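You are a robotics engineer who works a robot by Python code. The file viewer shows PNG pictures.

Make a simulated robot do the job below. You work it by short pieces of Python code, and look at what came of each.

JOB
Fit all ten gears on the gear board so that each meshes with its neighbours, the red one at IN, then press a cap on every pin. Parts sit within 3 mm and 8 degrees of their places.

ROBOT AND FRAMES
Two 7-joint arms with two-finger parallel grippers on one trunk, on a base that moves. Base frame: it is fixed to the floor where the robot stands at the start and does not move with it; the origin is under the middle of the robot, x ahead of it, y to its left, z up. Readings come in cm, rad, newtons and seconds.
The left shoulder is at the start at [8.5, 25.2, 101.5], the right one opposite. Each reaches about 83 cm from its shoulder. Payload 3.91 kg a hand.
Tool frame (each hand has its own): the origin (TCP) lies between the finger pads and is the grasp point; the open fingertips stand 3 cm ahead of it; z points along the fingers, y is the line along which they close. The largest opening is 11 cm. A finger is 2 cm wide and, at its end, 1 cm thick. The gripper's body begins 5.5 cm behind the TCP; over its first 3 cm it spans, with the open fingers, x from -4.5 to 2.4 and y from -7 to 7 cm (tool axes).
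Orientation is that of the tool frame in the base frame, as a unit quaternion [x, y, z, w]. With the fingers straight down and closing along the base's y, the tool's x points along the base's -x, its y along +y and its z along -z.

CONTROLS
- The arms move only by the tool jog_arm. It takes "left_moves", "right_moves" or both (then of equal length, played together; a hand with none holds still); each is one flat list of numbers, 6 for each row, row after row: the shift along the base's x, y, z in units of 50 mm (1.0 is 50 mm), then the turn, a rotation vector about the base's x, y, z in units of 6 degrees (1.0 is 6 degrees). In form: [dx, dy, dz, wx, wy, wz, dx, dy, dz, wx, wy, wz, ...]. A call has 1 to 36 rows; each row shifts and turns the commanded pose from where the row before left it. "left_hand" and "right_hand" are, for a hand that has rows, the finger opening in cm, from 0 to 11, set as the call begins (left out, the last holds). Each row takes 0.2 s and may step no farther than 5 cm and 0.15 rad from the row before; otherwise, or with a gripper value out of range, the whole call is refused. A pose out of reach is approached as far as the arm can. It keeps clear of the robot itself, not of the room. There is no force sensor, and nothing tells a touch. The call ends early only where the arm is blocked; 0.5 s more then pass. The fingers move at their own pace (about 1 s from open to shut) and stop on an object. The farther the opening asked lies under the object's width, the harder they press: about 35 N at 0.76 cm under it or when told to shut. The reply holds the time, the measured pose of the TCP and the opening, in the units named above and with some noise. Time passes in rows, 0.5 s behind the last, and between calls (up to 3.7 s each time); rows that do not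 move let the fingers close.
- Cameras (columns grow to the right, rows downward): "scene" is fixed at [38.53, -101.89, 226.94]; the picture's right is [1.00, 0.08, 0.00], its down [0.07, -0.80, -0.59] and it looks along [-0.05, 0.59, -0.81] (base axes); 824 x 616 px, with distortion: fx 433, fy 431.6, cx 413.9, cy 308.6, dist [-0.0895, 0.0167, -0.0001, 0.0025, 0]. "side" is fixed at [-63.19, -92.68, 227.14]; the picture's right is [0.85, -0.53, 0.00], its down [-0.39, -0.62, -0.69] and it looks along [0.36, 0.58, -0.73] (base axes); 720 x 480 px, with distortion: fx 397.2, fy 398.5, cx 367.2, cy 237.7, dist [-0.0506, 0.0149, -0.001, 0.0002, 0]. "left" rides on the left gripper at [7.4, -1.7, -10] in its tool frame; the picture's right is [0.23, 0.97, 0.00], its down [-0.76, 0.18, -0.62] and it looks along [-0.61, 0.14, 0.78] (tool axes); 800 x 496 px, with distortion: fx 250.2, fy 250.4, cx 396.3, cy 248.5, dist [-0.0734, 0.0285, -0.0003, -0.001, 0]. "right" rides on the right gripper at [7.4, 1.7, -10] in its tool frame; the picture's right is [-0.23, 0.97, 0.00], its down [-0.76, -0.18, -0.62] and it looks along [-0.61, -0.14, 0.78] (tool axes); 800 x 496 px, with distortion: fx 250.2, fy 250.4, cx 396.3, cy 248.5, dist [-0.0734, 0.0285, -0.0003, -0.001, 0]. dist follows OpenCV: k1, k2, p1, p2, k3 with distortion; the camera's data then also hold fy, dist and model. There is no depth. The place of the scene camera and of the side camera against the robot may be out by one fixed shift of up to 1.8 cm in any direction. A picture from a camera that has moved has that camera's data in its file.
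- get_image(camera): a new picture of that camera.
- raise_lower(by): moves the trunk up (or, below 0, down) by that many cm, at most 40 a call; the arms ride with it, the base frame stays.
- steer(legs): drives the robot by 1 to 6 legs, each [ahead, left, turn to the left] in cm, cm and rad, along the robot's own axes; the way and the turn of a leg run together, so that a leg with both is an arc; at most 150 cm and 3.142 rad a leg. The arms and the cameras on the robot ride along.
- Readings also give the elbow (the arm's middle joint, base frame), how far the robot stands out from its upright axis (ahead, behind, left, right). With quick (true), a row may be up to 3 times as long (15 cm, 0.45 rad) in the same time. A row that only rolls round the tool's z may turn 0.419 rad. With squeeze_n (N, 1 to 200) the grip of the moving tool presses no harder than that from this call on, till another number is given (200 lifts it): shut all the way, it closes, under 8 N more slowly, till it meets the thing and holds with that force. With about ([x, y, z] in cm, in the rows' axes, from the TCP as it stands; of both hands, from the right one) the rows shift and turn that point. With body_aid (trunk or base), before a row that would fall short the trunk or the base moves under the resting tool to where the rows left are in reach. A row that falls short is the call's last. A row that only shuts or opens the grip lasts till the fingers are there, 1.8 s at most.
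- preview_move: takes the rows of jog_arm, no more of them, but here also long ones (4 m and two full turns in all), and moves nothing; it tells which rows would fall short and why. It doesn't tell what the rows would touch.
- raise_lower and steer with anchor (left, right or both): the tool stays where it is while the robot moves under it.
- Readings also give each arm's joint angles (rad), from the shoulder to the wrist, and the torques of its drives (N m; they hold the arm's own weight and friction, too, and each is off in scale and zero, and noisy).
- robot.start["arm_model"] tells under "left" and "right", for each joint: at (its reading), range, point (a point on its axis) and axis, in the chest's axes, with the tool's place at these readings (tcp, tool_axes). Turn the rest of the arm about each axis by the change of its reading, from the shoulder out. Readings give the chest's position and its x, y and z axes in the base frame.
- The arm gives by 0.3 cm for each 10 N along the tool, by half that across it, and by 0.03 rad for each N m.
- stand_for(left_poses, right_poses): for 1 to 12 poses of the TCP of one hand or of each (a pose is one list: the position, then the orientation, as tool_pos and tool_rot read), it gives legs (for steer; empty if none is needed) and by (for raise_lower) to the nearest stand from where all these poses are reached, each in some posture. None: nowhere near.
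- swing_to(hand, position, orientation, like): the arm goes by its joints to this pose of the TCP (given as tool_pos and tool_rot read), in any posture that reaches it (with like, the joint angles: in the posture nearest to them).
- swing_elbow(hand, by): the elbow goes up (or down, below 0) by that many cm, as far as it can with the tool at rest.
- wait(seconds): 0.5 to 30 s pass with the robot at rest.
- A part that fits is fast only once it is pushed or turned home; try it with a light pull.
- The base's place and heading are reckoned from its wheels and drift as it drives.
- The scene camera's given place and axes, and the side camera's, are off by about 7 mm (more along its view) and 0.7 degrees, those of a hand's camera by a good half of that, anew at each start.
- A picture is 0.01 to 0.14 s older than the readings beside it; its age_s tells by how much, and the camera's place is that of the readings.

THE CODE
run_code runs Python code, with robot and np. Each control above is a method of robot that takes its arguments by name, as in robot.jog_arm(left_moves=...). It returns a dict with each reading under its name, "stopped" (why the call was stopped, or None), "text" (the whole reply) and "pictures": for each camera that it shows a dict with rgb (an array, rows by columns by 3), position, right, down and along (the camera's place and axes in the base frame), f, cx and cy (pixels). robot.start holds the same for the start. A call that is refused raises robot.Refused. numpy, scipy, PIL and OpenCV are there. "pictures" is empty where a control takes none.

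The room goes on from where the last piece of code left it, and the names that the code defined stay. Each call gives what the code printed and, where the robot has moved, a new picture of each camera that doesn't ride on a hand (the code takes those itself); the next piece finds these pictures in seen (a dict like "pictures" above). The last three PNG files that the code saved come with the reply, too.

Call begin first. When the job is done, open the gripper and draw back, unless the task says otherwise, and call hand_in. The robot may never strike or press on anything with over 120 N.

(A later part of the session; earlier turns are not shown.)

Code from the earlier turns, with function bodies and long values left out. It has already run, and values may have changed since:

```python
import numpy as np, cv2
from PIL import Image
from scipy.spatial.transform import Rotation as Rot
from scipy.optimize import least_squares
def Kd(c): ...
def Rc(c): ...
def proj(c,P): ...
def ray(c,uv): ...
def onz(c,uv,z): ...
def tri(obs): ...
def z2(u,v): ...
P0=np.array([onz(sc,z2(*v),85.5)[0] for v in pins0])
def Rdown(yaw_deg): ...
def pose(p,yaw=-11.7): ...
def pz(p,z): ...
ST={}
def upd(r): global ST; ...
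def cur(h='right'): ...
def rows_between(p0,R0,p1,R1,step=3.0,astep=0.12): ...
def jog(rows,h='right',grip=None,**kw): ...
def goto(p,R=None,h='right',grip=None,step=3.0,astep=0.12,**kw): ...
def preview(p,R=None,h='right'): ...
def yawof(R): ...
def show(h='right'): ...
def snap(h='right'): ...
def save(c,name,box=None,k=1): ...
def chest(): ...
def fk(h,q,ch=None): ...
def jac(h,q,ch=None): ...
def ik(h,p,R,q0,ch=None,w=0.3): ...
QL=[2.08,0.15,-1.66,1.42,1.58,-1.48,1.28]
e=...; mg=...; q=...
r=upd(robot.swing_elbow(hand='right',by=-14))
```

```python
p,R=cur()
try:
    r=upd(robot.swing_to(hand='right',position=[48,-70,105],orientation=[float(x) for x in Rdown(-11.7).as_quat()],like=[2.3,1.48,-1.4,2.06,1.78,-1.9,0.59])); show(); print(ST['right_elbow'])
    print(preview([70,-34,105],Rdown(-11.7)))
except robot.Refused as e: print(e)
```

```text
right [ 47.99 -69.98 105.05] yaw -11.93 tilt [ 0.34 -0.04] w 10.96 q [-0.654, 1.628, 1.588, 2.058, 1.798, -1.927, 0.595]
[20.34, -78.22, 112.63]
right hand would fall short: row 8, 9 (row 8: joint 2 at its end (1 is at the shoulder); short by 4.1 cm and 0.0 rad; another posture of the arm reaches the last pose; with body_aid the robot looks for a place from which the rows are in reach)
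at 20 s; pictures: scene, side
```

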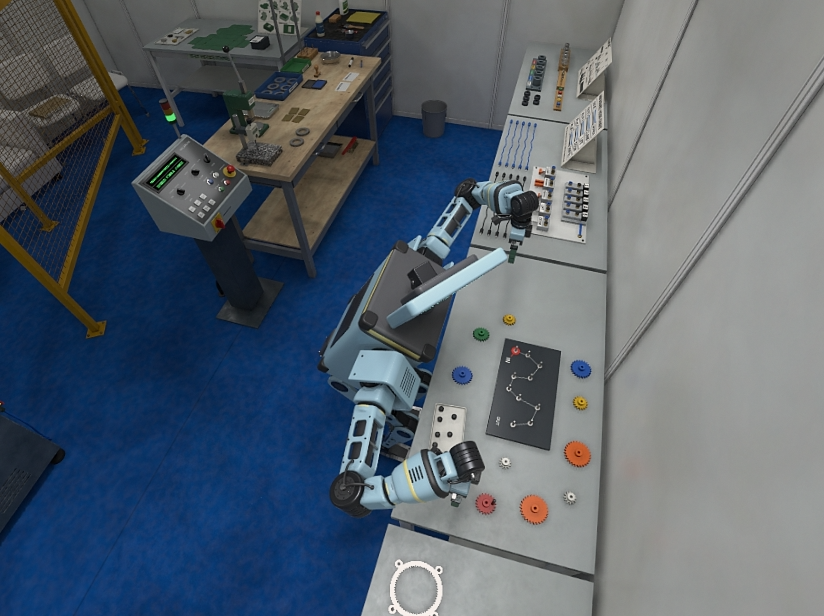

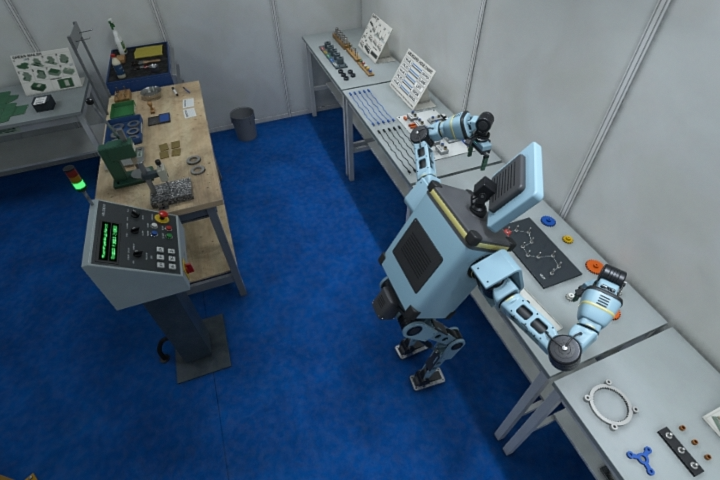

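```python
def swing(p,R,q0,h='right'):
    q,e,mg=ik(h,np.array(p,float),R,np.array(q0,float))
    try:
        upd(robot.swing_to(hand=h,position=[float(x) for x in p],orientation=[float(x) for x in R.as_quat()],like=[float(x) for x in q])); return True
    except robot.Refused as ex: print(p,q.round(2),ex); return False
for p in [[72,-36,102],[70,-34,105],[68,-30,100],[75,-42,102]]:
    if swing(p,Rdown(-11.7),QL): break
show(); print(ST['right_elbow'])
c=snap(); save(c,'a.png',k=1.5)
```

```text
right [ 71.9  -36.06 101.96] yaw -11.71 tilt [ 0.11 -0.01] w 10.96 q [2.302, 0.342, -1.569, 1.484, 1.768, -1.662, 1.155]
[51.71, -59.38, 117.68]
at 27 s; pictures: scene, side, a.png
```

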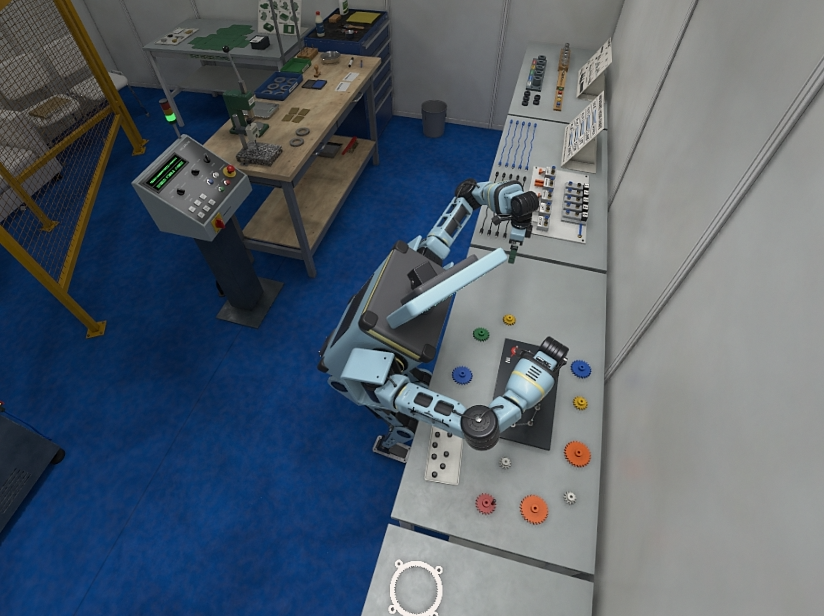

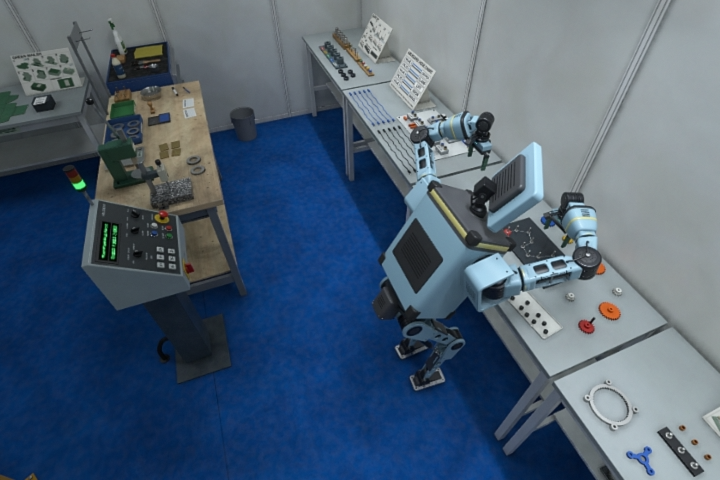

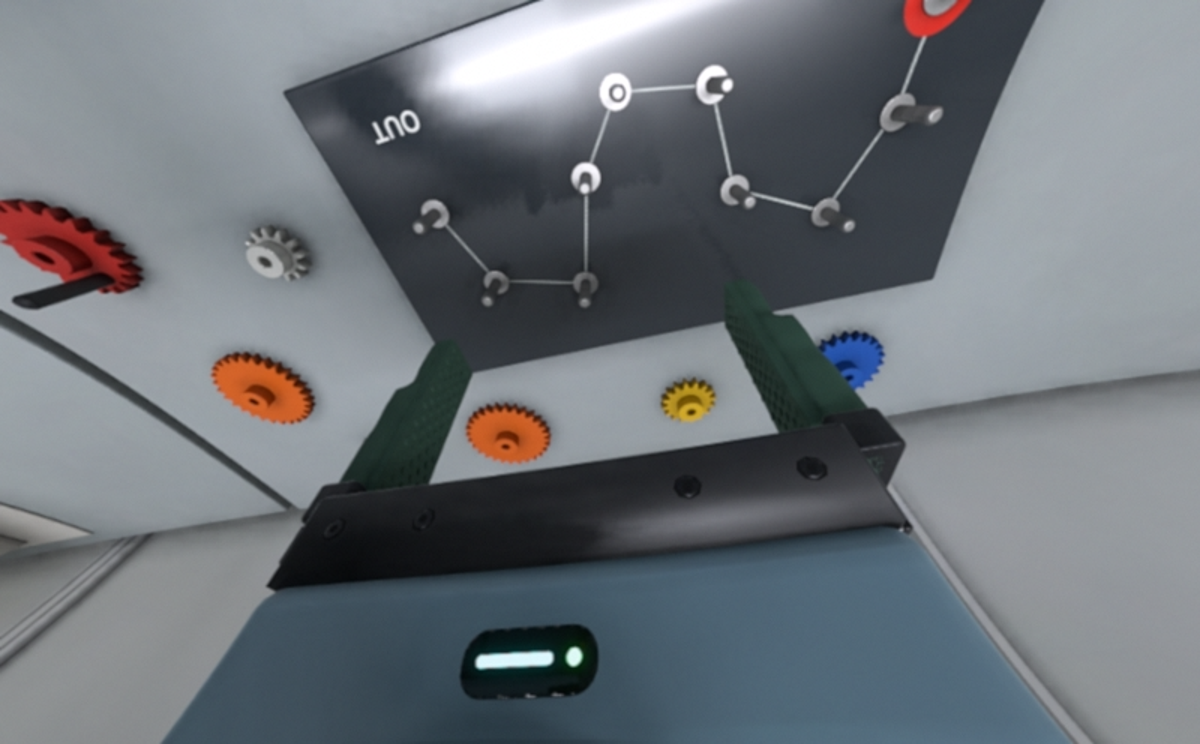

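```python
cs=[snap() for i in range(8)]
print(np.array([c['position'] for c in cs])); print(np.array([c['along'] for c in cs]))
print(np.std([c['rgb'].astype(float) for c in cs],axis=0).mean())
L=[]
for i in range(6):
    r=upd(robot.wait(seconds=0.5)); L.append(np.r_[r['right_tool_pos'],r['right_tool_rot'],fk('right',r['right_joint angles'])[0],r['right_joint torques'],r['time']])
np.set_printoptions(linewidth=200,suppress=True)
print(np.array(L).round(3))
cA=cs[0]
goto([78,-33,97]); show(); cB=snap(); save(cB,'a.png',k=1.5)
```

```text
[[ 65.2  -32.92 112.15]
 [ 65.2  -32.92 112.15]
 [ 65.2  -32.92 112.15]
 [ 65.2  -32.92 112.15]
 [ 65.2  -32.92 112.15]
 [ 65.2  -32.92 112.15]
 [ 65.2  -32.92 112.15]
 [ 65.2  -32.92 112.15]]
[[ 0.568  -0.2626 -0.78  ]
 [ 0.568  -0.2626 -0.78  ]
 [ 0.568  -0.2626 -0.78  ]
 [ 0.568  -0.2626 -0.78  ]
 [ 0.568  -0.2626 -0.78  ]
 [ 0.568  -0.2626 -0.78  ]
 [ 0.568  -0.2626 -0.78  ]
 [ 0.568  -0.2626 -0.78  ]]
7.3169176345358125
[[ 71.88  -36.03  101.93    0.101   0.995   0.      0.001  72.065 -36.063 101.994  13.98    1.81    9.65   -0.58   -0.08    0.27    0.02   27.6  ]
 [ 71.87  -36.04  101.93    0.101   0.995   0.      0.001  72.034 -36.041 101.998  14.27    1.88    9.52   -0.64   -0.09    0.26    0.03   28.1  ]
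 [ 71.88  -36.04  101.93    0.101   0.995   0.      0.001  72.034 -36.041 101.998  14.44    1.73    9.51   -0.61   -0.1     0.27    0.02   28.6  ]
 [ 71.88  -36.04  101.93    0.101   0.995   0.      0.001  72.034 -36.041 101.998  14.37    1.53    9.56   -0.58   -0.09    0.27    0.03   29.1  ]
 [ 71.88  -36.04  101.93    0.101   0.995   0.      0.001  72.034 -36.041 101.998  14.32    1.48    9.56   -0.58   -0.09    0.27    0.02   29.7  ]
 [ 71.88  -36.04  101.93    0.101   0.995   0.      0.001  72.034 -36.041 101.998  14.3     1.56    9.57   -0.58   -0.09    0.26    0.03   30.2  ]]
right [ 78.11 -33.04  97.16] yaw -11.59 tilt [-0.11  0.01] w 10.96 q [2.208, 0.141, -1.602, 1.143, 1.688, -1.611, 1.007]
at 31 s; pictures: scene, side, a.png
```

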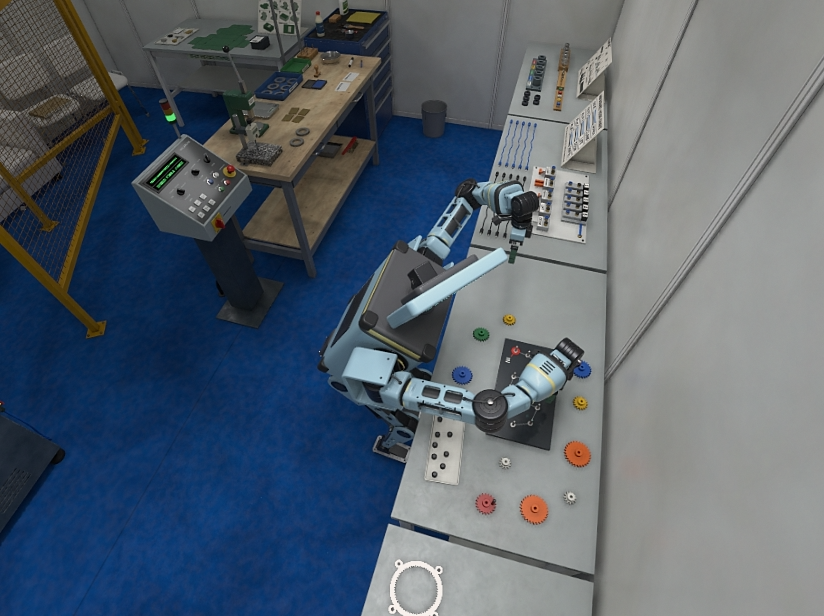

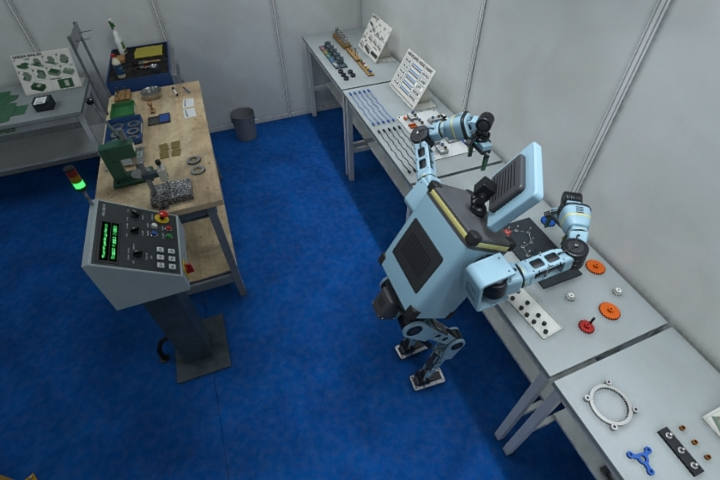

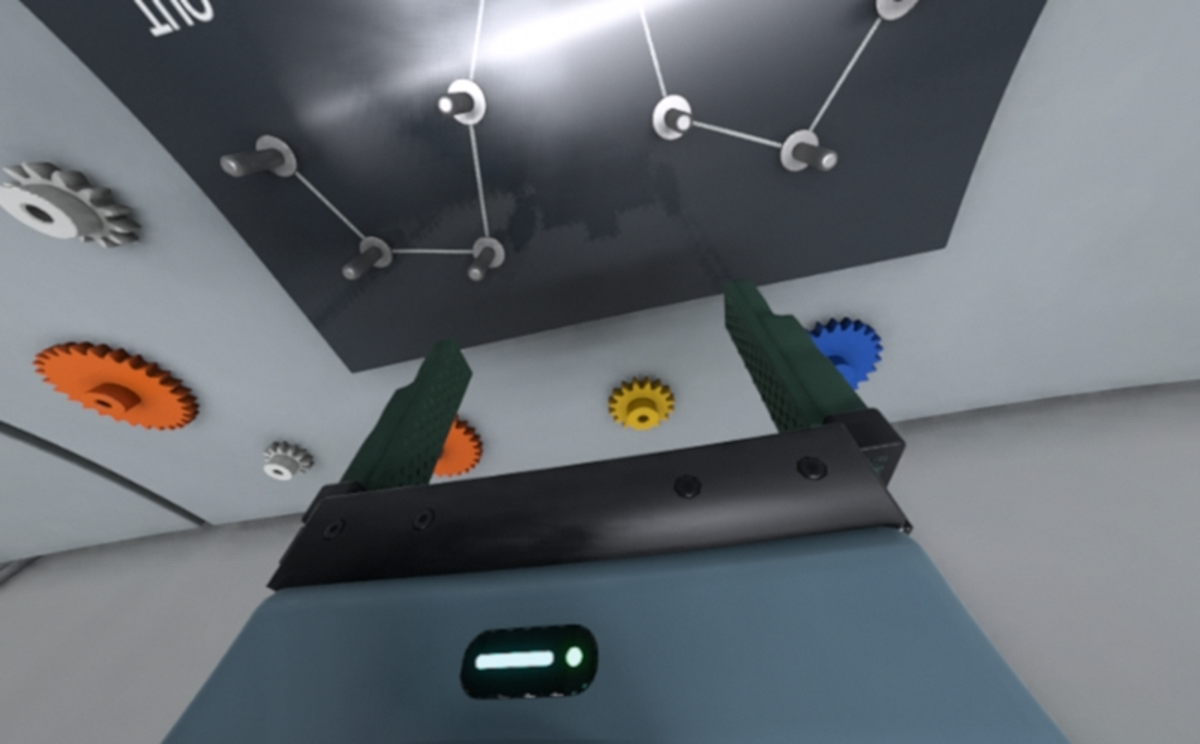

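```python
print([round(float(c['rgb'].mean()),1) for c in cs],[c['age_s'] for c in cs])
print([round(float(np.abs(c['rgb'].astype(float)-cs[-1]['rgb']).mean()),1) for c in cs])
def d15(u,v): return ((u+.5)/1.5-.5,(v+.5)/1.5-.5)
for a,b in [((849,226),(829,160)),((748,203),(683,121)),((585,188),(445,104)),((585,302),(476,275)),((487,302),(349,273)),((419,228),(230,164))]:
    print('top',tri([(cA,d15(*a)),(cB,d15(*b))]))
for a,b in [((826,213),(801,150)),((735,190),(672,117)),((585,177),(466,102)),((585,284),(488,252)),((495,283),(374,252)),((434,213),(274,157)),((933,278),(946,246))]:
    print('base',tri([(cA,d15(*a)),(cB,d15(*b))]))
print('hub',tri([(cA,d15(264,263)),(cB,d15(40,213))]),tri([(cA,d15(254,401)),(cB,d15(104,403))]),tri([(cA,d15(691,411)),(cB,d15(643,419))]))
save(cB,'a.png',(260,40,580,200),4)
save(cB,'b.png',(0,80,280,330),4)
```

```text
[115.2, 118.0, 126.7, 123.8, 107.0, 110.4, 106.3, 108.7] [0.11, 0.11, 0.11, 0.11, 0.11, 0.11, 0.11, 0.11]
[6.5, 9.3, 18.0, 15.1, 1.8, 1.8, 2.5, 0.0]
top (array([ 77.28665543, -22.20284795,  90.46945432]), [array([ 0.3, -0.1]), array([-0.4,  0.2])])
top (array([ 73.67777419, -27.29702322,  90.24002597]), [array([ 1. , -0.8]), array([-1.3,  1.4])])
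top (array([ 69.30881323, -35.3688152 ,  89.83697823]), [array([ 0.3, -0.6]), array([-0.3,  0.9])])
top (array([ 75.7531813 , -38.49702012,  89.66501274]), [array([ 0.1, -0.4]), array([-0.1,  0.5])])
top (array([ 72.89463504, -44.38038326,  89.69049209]), [array([ 0.2, -1.1]), array([-0.2,  1.4])])
top (array([ 67.03444389, -45.24981112,  89.6356013 ]), [array([ 0.3, -1.3]), array([-0.2,  1.9])])
base (array([ 77.31314557, -22.18030604,  87.74812273]), [array([ 0.6, -0.3]), array([-0.8,  0.5])])
base (array([ 73.7306519 , -27.20093928,  87.29411404]), [array([ 0.4, -0.3]), array([-0.5,  0.5])])
base (array([ 69.3149846 , -35.44306634,  86.69690429]), [array([ 0.2, -0.5]), array([-0.3,  0.7])])
base (array([ 75.66166335, -38.48421296,  86.94307271]), [array([ 0.3, -1. ]), array([-0.4,  1.3])])
base (array([ 72.85699067, -44.43339242,  86.81516398]), [array([ 0.2, -0.9]), array([-0.2,  1.2])])
base (array([ 67.01043631, -45.36062622,  86.77280653]), [array([ 0.1, -0.2]), array([-0. ,  0.3])])
base (array([ 85.11709401, -15.43931287,  87.95208422]), [array([0.1, 0. ]), array([-0.1, -0. ])])
hub (array([ 64.21766742, -58.60816992,  86.9279897 ]), [array([ 0.2, -1.5]), array([-0. ,  2.1])]) (array([ 72.8607235 , -72.12435368,  87.04082809]), [array([ 0. , -0.7]), array([-0.1,  0.9])]) (array([ 91.31963159, -35.06824228,  87.14559619]), [array([-0. , -0.1]), array([0. , 0.1])])
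at 31 s; pictures: a.png, b.png
```

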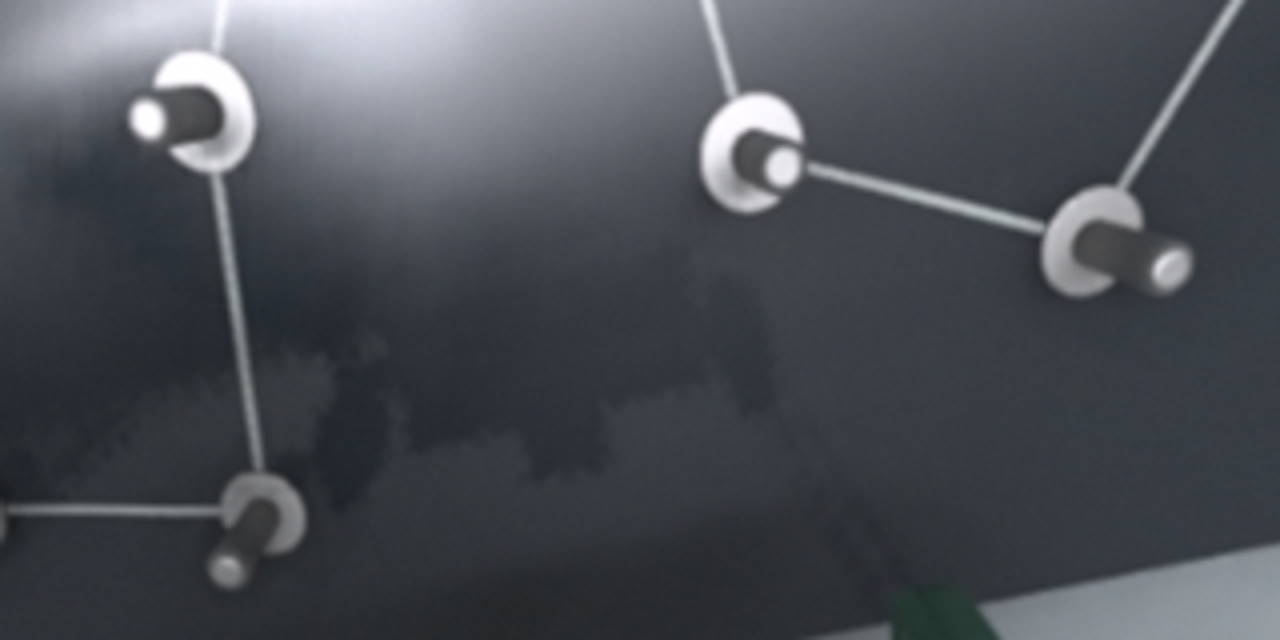

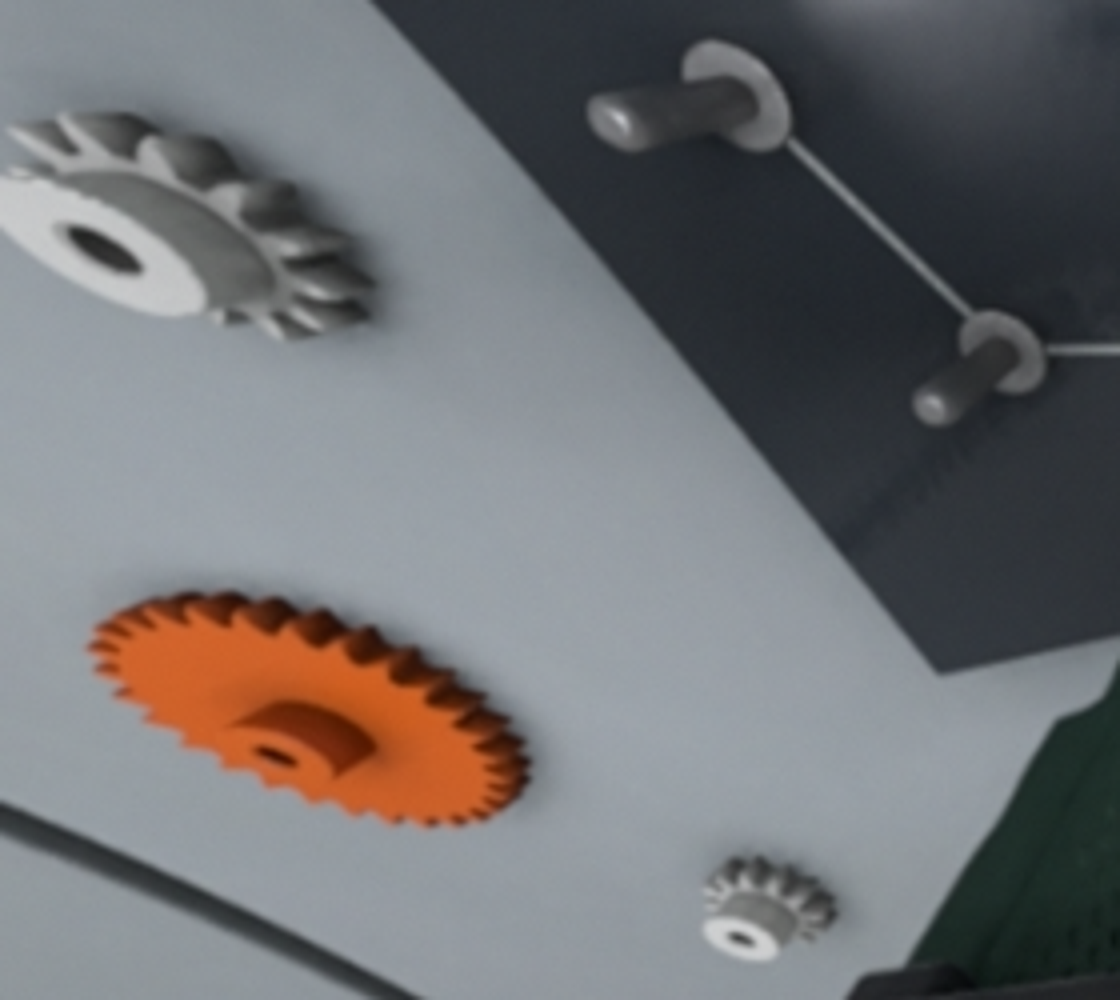

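```python
CAMT={'right':np.array([7.4,1.7,-10]),'left':np.array([7.4,-1.7,-10])}
def view(h='right',n=1,settle=True):
    if settle: upd(robot.wait(seconds=0.5))
    cc=[snap(h) for i in range(n)]
    c=dict(cc[-1])
    if n>1:
        ims=[x['rgb'].astype(np.float32) for x in cc]; m=np.mean([i.mean() for i in ims])
        c['rgb']=np.clip(np.mean([i*m/i.mean() for i in ims],0),0,255).astype(np.uint8)
    p,R=cur(h); c['tp']=p; c['tq']=R.as_quat(); c['q']=np.array(ST[h+'_joint angles']); c['hand']=h; c['w']=ST[h+'_grip_width']; c['chest']=chest(); c['tau']=np.array(ST[h+'_joint torques'])
    return c
def Rt(yaw,tx=0,ty=0):
    return Rdown(yaw)*Rot.from_euler('xy',[tx,ty],degrees=True)
VW=[]
plan=[([74,-28,100],Rt(-12)),([76,-22,96],Rt(-12)),([72,-20,96],Rt(15)),([71,-27,96],Rt(15)),([72,-27,99],Rt(45)),([73,-30,96],Rt(70)),([72,-36,96],Rt(40)),([74,-39,96],Rt(10)),([72,-42,96],Rt(-12)),([74,-38,99],Rt(-45)),([73,-33,96],Rt(-75)),([74,-27,96],Rt(-45))]
for p,R in plan:
    t=preview(p,R)
    if 'every row' not in t: print(p,t); continue
    goto(p,R); VW.append(view()); show()
def sheet(ims,name,cols=3,k=0.5):
    ims=[cv2.resize(i,None,fx=k,fy=k,interpolation=cv2.INTER_AREA if k<1 else cv2.INTER_CUBIC) for i in ims]
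    while len(ims)%cols: ims.append(np.zeros_like(ims[0]))
    Image.fromarray(np.vstack([np.hstack(ims[i:i+cols]) for i in range(0,len(ims),cols)])).save(name)
sheet([v['rgb'] for v in VW],'a.png',3,0.6)
```

```text
right [ 74.05 -27.82  99.98] yaw -12.17 tilt [-0.13 -0.1 ] w 10.96 q [2.241, 0.106, -1.574, 1.286, 1.728, -1.632, 1.197]
right [ 75.87 -22.12  95.79] yaw -11.93 tilt [0.24 0.09] w 10.96 q [2.168, -0.084, -1.595, 1.07, 1.665, -1.583, 1.166]
right [ 72.09 -20.09  96.15] yaw 14.93 tilt [0.1  0.13] w 10.96 q [2.164, -0.063, -1.585, 1.243, 1.663, -1.578, 0.85]
right [ 70.95 -26.96  95.95] yaw 14.82 tilt [-0.05 -0.47] w 10.96 q [2.187, 0.143, -1.597, 1.45, 1.681, -1.58, 0.85]
right [ 72.05 -26.95  99.04] yaw 45.28 tilt [-0.15  0.06] w 10.96 q [2.208, 0.124, -1.545, 1.382, 1.696, -1.637, 0.276]
right [ 73.02 -30.02  96.  ] yaw 70.05 tilt [-0.26  0.38] w 10.96 q [2.142, 0.187, -1.548, 1.396, 1.634, -1.616, -0.209]
right [ 72.1  -36.18  96.07] yaw 40.13 tilt [ 0.19 -0.18] w 10.96 q [2.147, 0.354, -1.574, 1.522, 1.637, -1.599, 0.271]
right [ 73.92 -38.84  95.97] yaw 9.76 tilt [-0.01  0.11] w 10.96 q [2.15, 0.377, -1.583, 1.443, 1.644, -1.597, 0.698]
right [ 71.9  -41.91  96.  ] yaw -11.93 tilt [-0.22  0.14] w 10.96 q [2.19, 0.489, -1.607, 1.557, 1.672, -1.59, 1.08]
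right [ 74.12 -37.94  99.08] yaw -45.03 tilt [-0.13 -0.32] w 10.96 q [2.248, 0.349, -1.602, 1.415, 1.723, -1.625, 1.655]
right [ 73.   -32.97  95.81] yaw -75.05 tilt [-0.02  0.16] w 10.96 q [2.171, 0.264, -1.625, 1.438, 1.677, -1.557, 2.283]
right [ 73.99 -27.16  96.15] yaw -45.03 tilt [-0.21  0.09] w 10.96 q [2.168, 0.094, -1.581, 1.295, 1.662, -1.595, 1.789]
at 52 s; pictures: scene, side, a.png
```

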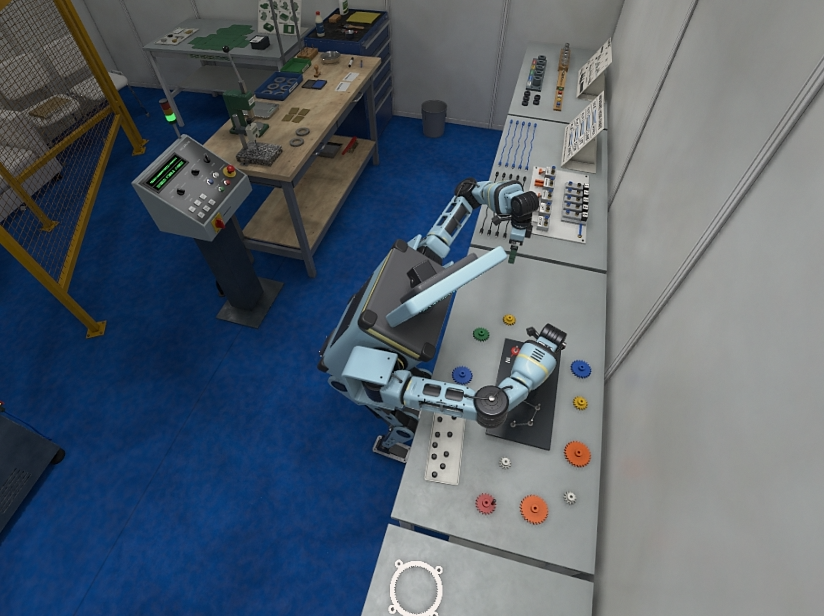

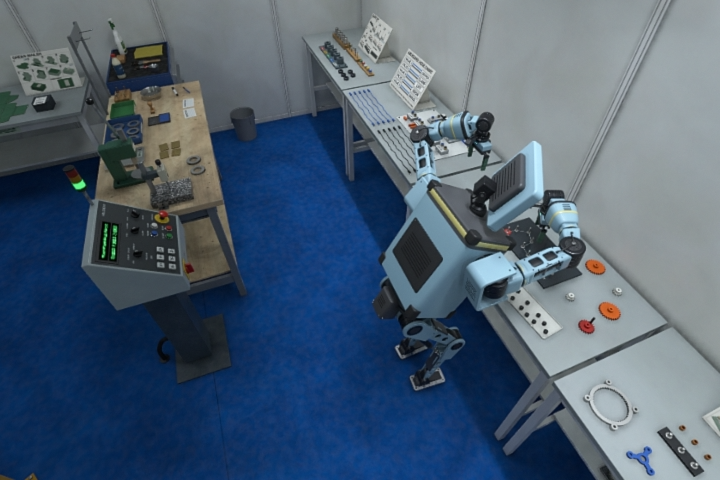

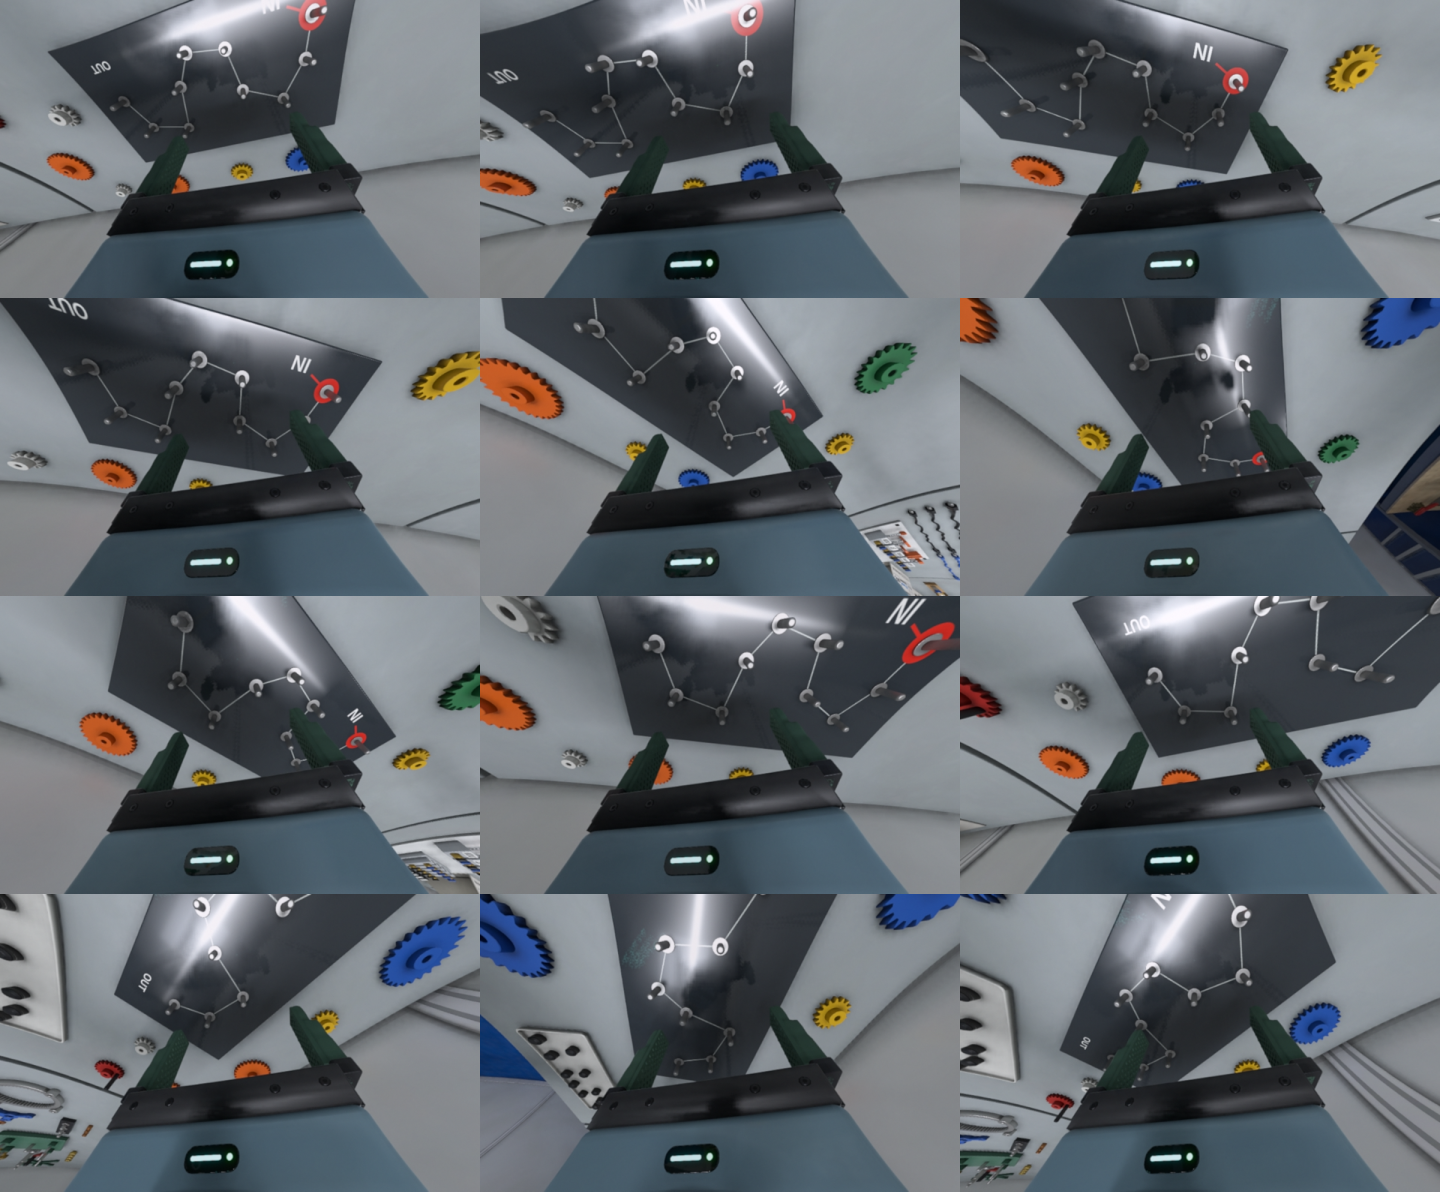

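```python
from scipy.ndimage import map_coordinates, gaussian_filter
HE={'right':np.zeros(6),'left':np.zeros(6)}   # correction in nominal camera frame: t(cm), rotvec(rad)
def cam(v,he=None):
    if he is None: he=HE[v['hand']]
    R0=Rc(v); c={k:v[k] for k in ['f','fy','cx','cy','dist','rgb']}
    c['position']=np.array(v['position'])+R0.T@he[:3]
    R1=(R0.T@Rot.from_rotvec(he[3:6]).as_matrix()).T
    c['right'],c['down'],c['along']=R1
    return c
def samp(c,P,img=None,order=1):
    sh=P.shape[:-1]; uv=proj(c,P.reshape(-1,3))
    if img is None: img=c['rgb']
    if img.ndim==2: return map_coordinates(img,[uv[:,1],uv[:,0]],order=order,mode='nearest').reshape(sh)
    return np.stack([map_coordinates(img[...,k].astype(np.float32),[uv[:,1],uv[:,0]],order=order,mode='nearest').reshape(sh) for k in range(3)],-1)
def ortho(c,ctr,z,half,res=0.03,img=None,order=1):
    # picture up = +x, picture left = +y
    g=np.arange(-half,half+1e-9,res); X,Y=np.meshgrid(ctr[0]-g,ctr[1]-g,indexing='ij')
    return samp(c,np.stack([X,Y,np.full_like(X,z)],-1),img,order)
def u8(a): return np.clip(a,0,255).astype(np.uint8)
# static gripper mask
gm=np.zeros((496,800),np.uint8)
cv2.fillPoly(gm,[np.array([(100,496),(172,385),(205,318),(222,310),(262,250),(290,220),(312,225),(320,250),(295,315),(510,285),(478,218),(478,180),(505,182),(535,208),(570,265),(610,285),(615,355),(715,496)])],1)
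def visible(c,P,m=8):
    P=np.atleast_2d(P); uv=proj(c,P); X=(P-c['position'])@Rc(c).T
    ok=(X[:,2]>1)&(uv[:,0]>m)&(uv[:,0]<800-m)&(uv[:,1]>m)&(uv[:,1]<496-m)&(np.hypot(X[:,0],X[:,1])/X[:,2]<2.0)
    for i in np.where(ok)[0]:
        if gm[int(uv[i,1]),int(uv[i,0])]: ok[i]=False
    return ok
PIN=P0[:,:2]+[-0.6,-0.45]; ZW=86.6; ZT=89.6
T=[]
for v in VW:
    c=cam(v)
    for i in range(10):
        T.append(u8(ortho(c,PIN[i],ZW,2.0,0.04)) if visible(c,np.r_[PIN[i],ZW])[0] else np.zeros((101,101,3),np.uint8))
sheet(T,'a.png',10,1.0)
```

```text
at 52 s; pictures: a.png
```

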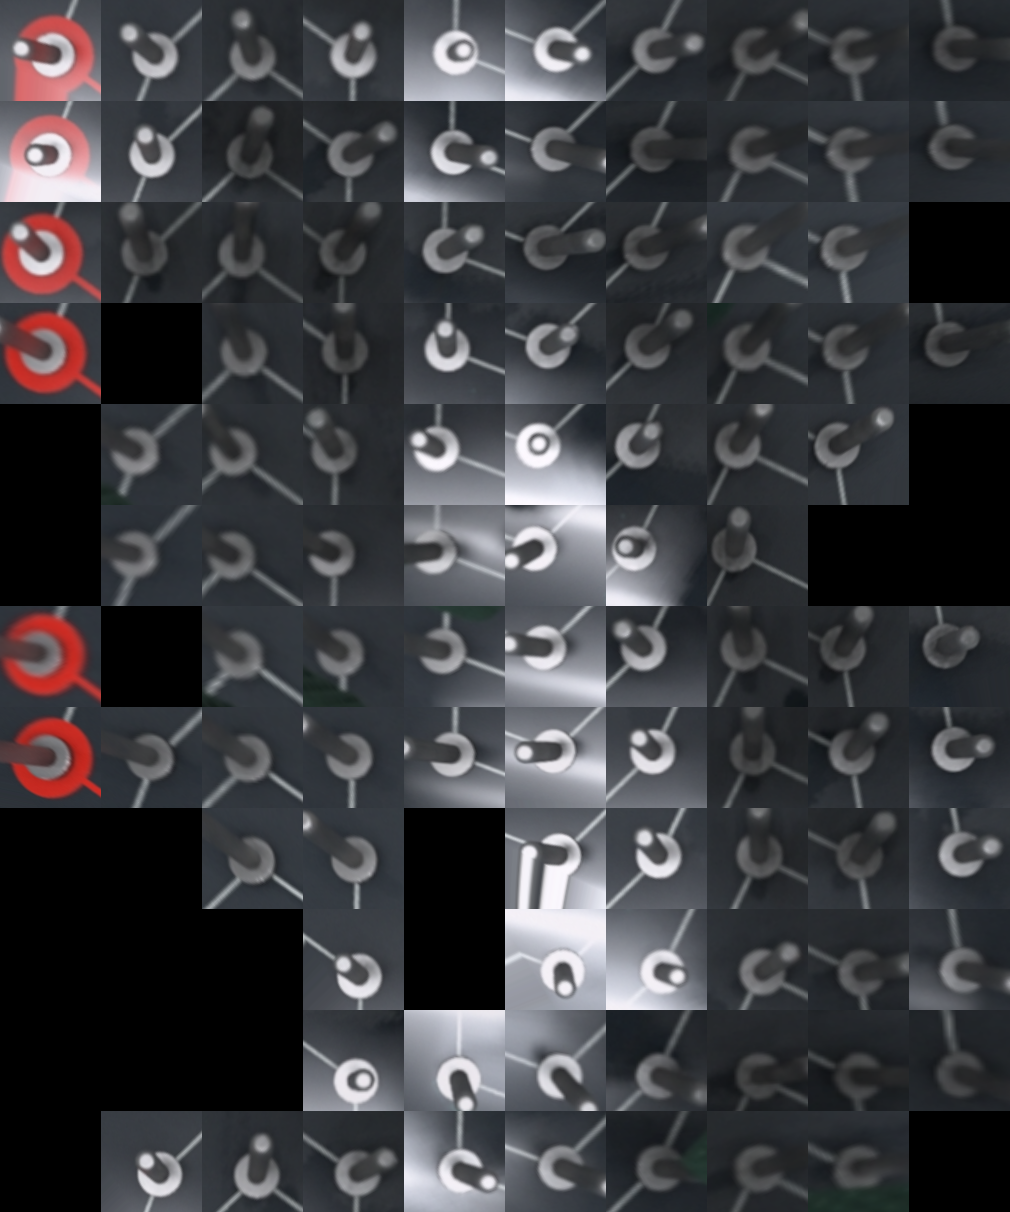

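```python
def lum(c,ch=1): return c['rgb'][...,ch].astype(np.float32)
def circ_search(c,img,ctr,z,r,rng_=0.9,res=0.04,sign=1,dr=0.12,clip=0.25):
    half=rng_+r+dr+0.1; half=np.ceil(half/res)*res
    O=np.log(ortho(c,ctr,z,half,res,img)+10); n=O.shape[0]; m=int(rng_/res); c0=n//2
    sc_=np.zeros((2*m+1,2*m+1),np.float32)
    gi,gj=np.meshgrid(np.arange(-m,m+1)+c0,np.arange(-m,m+1)+c0,indexing='ij')
    A=np.linspace(0,2*np.pi,36,endpoint=False)
    for a in A:
        i1=map_coordinates(O,[gi+(r-dr)/res*np.cos(a),gj+(r-dr)/res*np.sin(a)],order=1); i2=map_coordinates(O,[gi+(r+dr)/res*np.cos(a),gj+(r+dr)/res*np.sin(a)],order=1)
        sc_+=np.clip(sign*(i1-i2),-clip/2,clip)
    i,j=np.unravel_index(np.argmax(sc_),sc_.shape)
    return np.array([ctr[0]-(i-m)*res,ctr[1]-(j-m)*res]),sc_[i,j]/36/clip
def circ_refine(c,img,ctr,z,r,sign=1,w=0.22,angs=None,freeR=False,it=2,minc=3):
    ctr=np.array(ctr[:2],float)
    A=np.linspace(0,2*np.pi,72,endpoint=False) if angs is None else np.array(angs)
    d=np.stack([np.cos(A),np.sin(A)],1); t=np.linspace(-w,w,41); rr=r
    for _ in range(it):
        P=ctr[None,None]+d[:,None]*(rr+t)[None,:,None]; P=np.concatenate([P,np.full(P.shape[:2]+(1,),z)],-1)
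        pr=samp(c,P,img,order=3); g=-sign*np.gradient(gaussian_filter(pr,(0,1.5),mode='nearest'),axis=1)
        k=g.argmax(1); gmx=g.max(1); ok=(k>2)&(k<38)&(sign*(pr[:,5]-pr[:,-6])>minc)
        wt=np.clip(g-0.5*gmx[:,None],0,None); te=(wt*t).sum(1)/np.maximum(wt.sum(1),1e-9)
        if ok.sum()<8: return ctr,rr,9,0
        E=ctr+d[ok]*(rr+te[ok])[:,None]
        o=least_squares(lambda x: np.linalg.norm(E-x[:2],axis=1)-(x[2] if freeR else r),np.r_[ctr,rr],loss='cauchy',f_scale=0.02)
        ctr=o.x[:2]; rr=o.x[2] if freeR else r
    return ctr,rr,np.median(np.abs(o.fun)),(np.abs(o.fun)<0.04).sum()/len(A)
def find_washer(c,p,zw,rng_=0.9,i=1):
    img=lum(c,1)
    q,sc_=circ_search(c,img,p,zw,0.9,rng_)
    away=np.array(p[:2])-c['position'][:2]; a0=np.arctan2(away[1],away[0])
    angs=a0+np.linspace(0.75,2*np.pi-0.75,60)
    q,rr,res,fr=circ_refine(c,img,q,zw,0.9,angs=angs,freeR=True)
    return q,rr,res,fr,sc_
OBS=[]
for j,v in enumerate(VW):
    c=cam(v)
    for i in range(10):
        P=np.r_[PIN[i],ZW]
        if not visible(c,P,22)[0] or np.linalg.norm(P-c['position'])>30: continue
        q,rr,res,fr,sc_=find_washer(c,PIN[i],ZW,i=i)
        if fr>0.6 and 0.8<rr<1.0: OBS.append((j,i,0,proj(c,np.r_[q,ZW])[0],rr))
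print(len(OBS),np.mean([o[4] for o in OBS]))
def ba(VW,OBS,he0,PIN,ZW,ZT,perview=False,sp=0.05,sr=0.002):
    nv=len(VW)
    def un(x): return x[:6],x[6:26].reshape(10,2),x[26],x[27],x[28:30],x[30:].reshape(-1,6)
    by={}
    for o in OBS: by.setdefault(o[0],[]).append(o)
    def f(x):
        he,pin,zw,zt,tl,dv=un(x); R=[]
        for j,os in by.items():
            c=cam(VW[j],he+(dv[j] if perview else 0))
            P=np.array([np.r_[pin[o[1]],(zt if o[2] else zw)+tl@(pin[o[1]]-[72,-30])] for o in os])
            R.append((proj(c,P)-np.array([o[3] for o in os])).ravel())
        R=np.concatenate(R)
        pri=np.r_[he[:3]/0.5*0.2,he[3:]/0.01*0.2,(zt-zw-3)*0.01,tl/0.01*0.2]
        if perview: pri=np.r_[pri,(dv/np.r_[[sp]*3,[sr]*3]*0.2).ravel()]
        return np.r_[R,pri]
    x0=np.r_[he0,PIN.ravel(),ZW,ZT,0,0,np.zeros(6*nv if perview else 0)]
    o=least_squares(f,x0,loss='soft_l1',f_scale=0.5,x_scale='jac')
    res=o.fun[:2*len(OBS)].reshape(-1,2)
    return un(o.x),res
(he,pin,zw,zt,tl,dv),res=ba(VW,OBS,HE['right'],PIN,ZW,ZT)
print(he[:3],np.degrees(he[3:]),zw,tl,np.sqrt((res**2).mean()),np.median(np.abs(res)))
print(pin.round(2),np.linalg.norm(np.diff(pin,axis=0),axis=1).round(3))
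(he2,pin2,zw2,zt2,tl2,dv),res2=ba(VW,OBS,he,pin,zw,zt,True)
print(he2[:3],np.degrees(he2[3:]),zw2,tl2,np.sqrt((res2**2).mean()),np.median(np.abs(res2)))
print(np.linalg.norm(np.diff(pin2,axis=0),axis=1).round(3)); print(np.c_[dv[:,:3],np.degrees(dv[:,3:])].round(3))
```

```text
92 0.8942200186618837
[ 0.41861212 -1.40325012  0.50634814] [-0.14789178 -0.22964343 -0.10311747] 85.1441909987397 [ 0.00283917 -0.00153277] 0.6910066364814436 0.4220803634226513
[[ 68.6  -15.01]
 [ 73.06 -16.75]
 [ 77.26 -21.04]
 [ 73.39 -26.38]
 [ 67.4  -26.29]
 [ 65.47 -31.34]
 [ 68.82 -34.78]
 [ 75.28 -37.92]
 [ 72.43 -43.82]
 [ 66.51 -44.78]] [4.791 6.003 6.594 5.991 5.398 4.8   7.188 6.552 5.996]
[ 0.37641796 -0.62767855 -0.47266951] [-0.12465083 -0.10930066 -0.06152622] 86.37721985093691 [-0.00047585  0.00040152] 0.06934223172531785 0.04885702564240546
[4.795 6.004 6.603 5.998 5.395 4.797 7.196 6.594 5.993]
[[ 0.021  0.054 -0.062 -0.045  0.095 -0.016]
 [-0.017  0.     0.025  0.013  0.012 -0.032]
 [-0.049  0.02   0.068 -0.025  0.007 -0.021]
 [ 0.001 -0.016 -0.024  0.053 -0.084 -0.054]
 [-0.024 -0.029 -0.014  0.067 -0.059  0.013]
 [ 0.037  0.014  0.008 -0.06   0.055  0.026]
 [ 0.006 -0.012  0.001  0.001 -0.006  0.048]
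 [-0.01   0.017 -0.016 -0.012 -0.062  0.023]
 [-0.003 -0.063  0.058  0.06  -0.038 -0.03 ]
 [ 0.099  0.041 -0.004 -0.12   0.162  0.027]
 [-0.045 -0.001  0.03   0.035 -0.057 -0.03 ]
 [ 0.003 -0.034 -0.08   0.022 -0.011  0.042]]
at 52 s; pictures: none, as the robot has not moved
```

```python
HE['right']=he2; PIN=pin2; ZW=zw2; ZT=ZW+3
plan=[([70,-28,98],Rt(-12,0,20)),([74,-30,98],Rt(-12,0,-20)),([72,-30,98],Rt(-12,22,0)),([72,-30,98],Rt(-12,-22,0)),([70,-34,97],Rt(20,15,15)),([70,-24,97],Rt(-30,-15,15)),([68,-30,97],Rt(-12,0,32)),([71,-30,104],Rt(-12,0,0)),([69,-29,95],Rt(-12,0,0))]
for p,R in plan:
    t=preview(p,R)
    if 'every row' not in t: print(p,t); continue
    goto(p,R); VW.append(view()); show()
def observe(VW,rng_=0.6):
    OBS=[]
    for j,v in enumerate(VW):
        c=cam(v)
        for i in range(10):
            P=np.r_[PIN[i],ZW]
            if not visible(c,P,22)[0] or np.linalg.norm(P-c['position'])>30: continue
            q,rr,res,fr,sc_=find_washer(c,PIN[i],ZW,rng_)
            if fr>0.6 and 0.83<rr<0.97: OBS.append((j,i,0,proj(c,np.r_[q,ZW])[0],rr))
    return OBS
OBS=observe(VW); print(len(OBS))
(he,pin,zw,zt,tl,dv),res=ba(VW,OBS,HE['right'],PIN,ZW,ZT)
print(he[:3],np.degrees(he[3:]),zw,tl,np.sqrt((res**2).mean()),np.median(np.abs(res)))
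(he2,pin2,zw2,zt2,tl2,dv),res2=ba(VW,OBS,he,pin,zw,zt,True)
print(he2[:3],np.degrees(he2[3:]),zw2,tl2,np.sqrt((res2**2).mean()),np.median(np.abs(res2)))
print(np.linalg.norm(np.diff(pin2,axis=0),axis=1).round(3)); print(np.c_[dv[:,:3],np.degrees(dv[:,3:])].round(3))
sheet([v['rgb'] for v in VW[12:]],'a.png',3,0.6)
```

```text
right [ 70.04 -27.99  97.98] yaw -11.96 tilt [-18.95   4.26] w 10.96 q [2.112, 0.098, -1.475, 1.199, 1.89, -1.817, 1.169]
right [ 73.87 -30.02  98.01] yaw -11.92 tilt [19.33 -3.94] w 10.96 q [2.238, 0.243, -1.621, 1.639, 1.379, -1.489, 1.419]
right [ 72.09 -30.1   97.96] yaw -11.98 tilt [ -4.69 -21.11] w 10.96 q [2.292, -0.021, -1.744, 1.225, 1.703, -1.847, 1.213]
right [ 72.08 -29.92  97.99] yaw -12.05 tilt [ 4.47 20.92] w 10.96 q [2.091, 0.401, -1.464, 1.599, 1.726, -1.325, 1.203]
right [ 70.06 -34.18  97.03] yaw 20.07 tilt [ -8.51 -18.76] w 10.96 q [2.299, 0.124, -1.784, 1.377, 1.78, -1.799, 0.63]
right [ 69.96 -23.71  97.15] yaw -30.17 tilt [-4.85 19.81] w 10.96 q [2.187, 0.222, -1.618, 1.478, 1.941, -1.3, 1.578]
right [ 67.95 -30.23  96.98] yaw -12.21 tilt [-29.88   6.4 ] w 10.96 q [2.154, 0.136, -1.641, 1.164, 2.157, -1.826, 1.098]
right [ 71.03 -29.96 103.89] yaw -11.82 tilt [0.14 0.22] w 10.96 q [2.398, 0.204, -1.656, 1.438, 1.885, -1.59, 1.232]
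right [ 69.08 -29.02  94.97] yaw -11.82 tilt [ 0.2  -0.25] w 10.96 q [2.267, 0.222, -1.723, 1.585, 1.752, -1.464, 1.349]
152
[ 0.40695356 -0.46124314 -0.55613393] [-0.00490975 -0.25937633  0.00631061] 86.56893530140819 [-0.00230263  0.00006821] 0.6598009846828221 0.3956183654475325
[ 0.38215542 -0.46447216 -0.60101449] [-0.06856093 -0.2118304   0.05243549] 86.61132478648777 [-0.00153918  0.00038987] 0.06699974100586731 0.043183865989675496
[4.789 5.997 6.596 5.989 5.39  4.789 7.188 6.587 5.982]
[[ 0.031  0.067 -0.065 -0.058  0.11  -0.014]
 [-0.005  0.022  0.025 -0.015  0.016 -0.038]
 [-0.05   0.045  0.07  -0.049  0.01  -0.024]
 [ 0.004 -0.    -0.033  0.04  -0.067 -0.055]
 [-0.03  -0.024 -0.021  0.053 -0.055  0.015]
 [ 0.033  0.01  -0.016 -0.069  0.063  0.035]
 [ 0.01  -0.011 -0.018  0.001  0.022  0.057]
 [-0.001  0.014 -0.035  0.005 -0.039  0.023]
 [ 0.013 -0.072  0.037  0.08  -0.021 -0.038]
 [ 0.112  0.04  -0.019 -0.117  0.17   0.02 ]
 [-0.023 -0.005  0.004  0.012 -0.037 -0.024]
 [ 0.025 -0.024 -0.092 -0.004  0.015  0.042]
 [-0.042  0.008 -0.012 -0.001 -0.053 -0.021]
 [-0.006  0.052 -0.04  -0.047  0.008 -0.011]
 [ 0.006 -0.002  0.024 -0.002 -0.026  0.029]
 [-0.012 -0.023  0.046  0.011  0.021  0.019]
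 [ 0.031 -0.009  0.096  0.01  -0.019  0.077]
 [-0.019 -0.034  0.02   0.063 -0.036  0.004]
 [-0.033 -0.011  0.014  0.031 -0.054 -0.008]
 [-0.018  0.021 -0.008 -0.052 -0.034 -0.028]
 [ 0.002 -0.073  0.019  0.104  0.023 -0.055]]
at 72 s; pictures: scene, side, a.png
```

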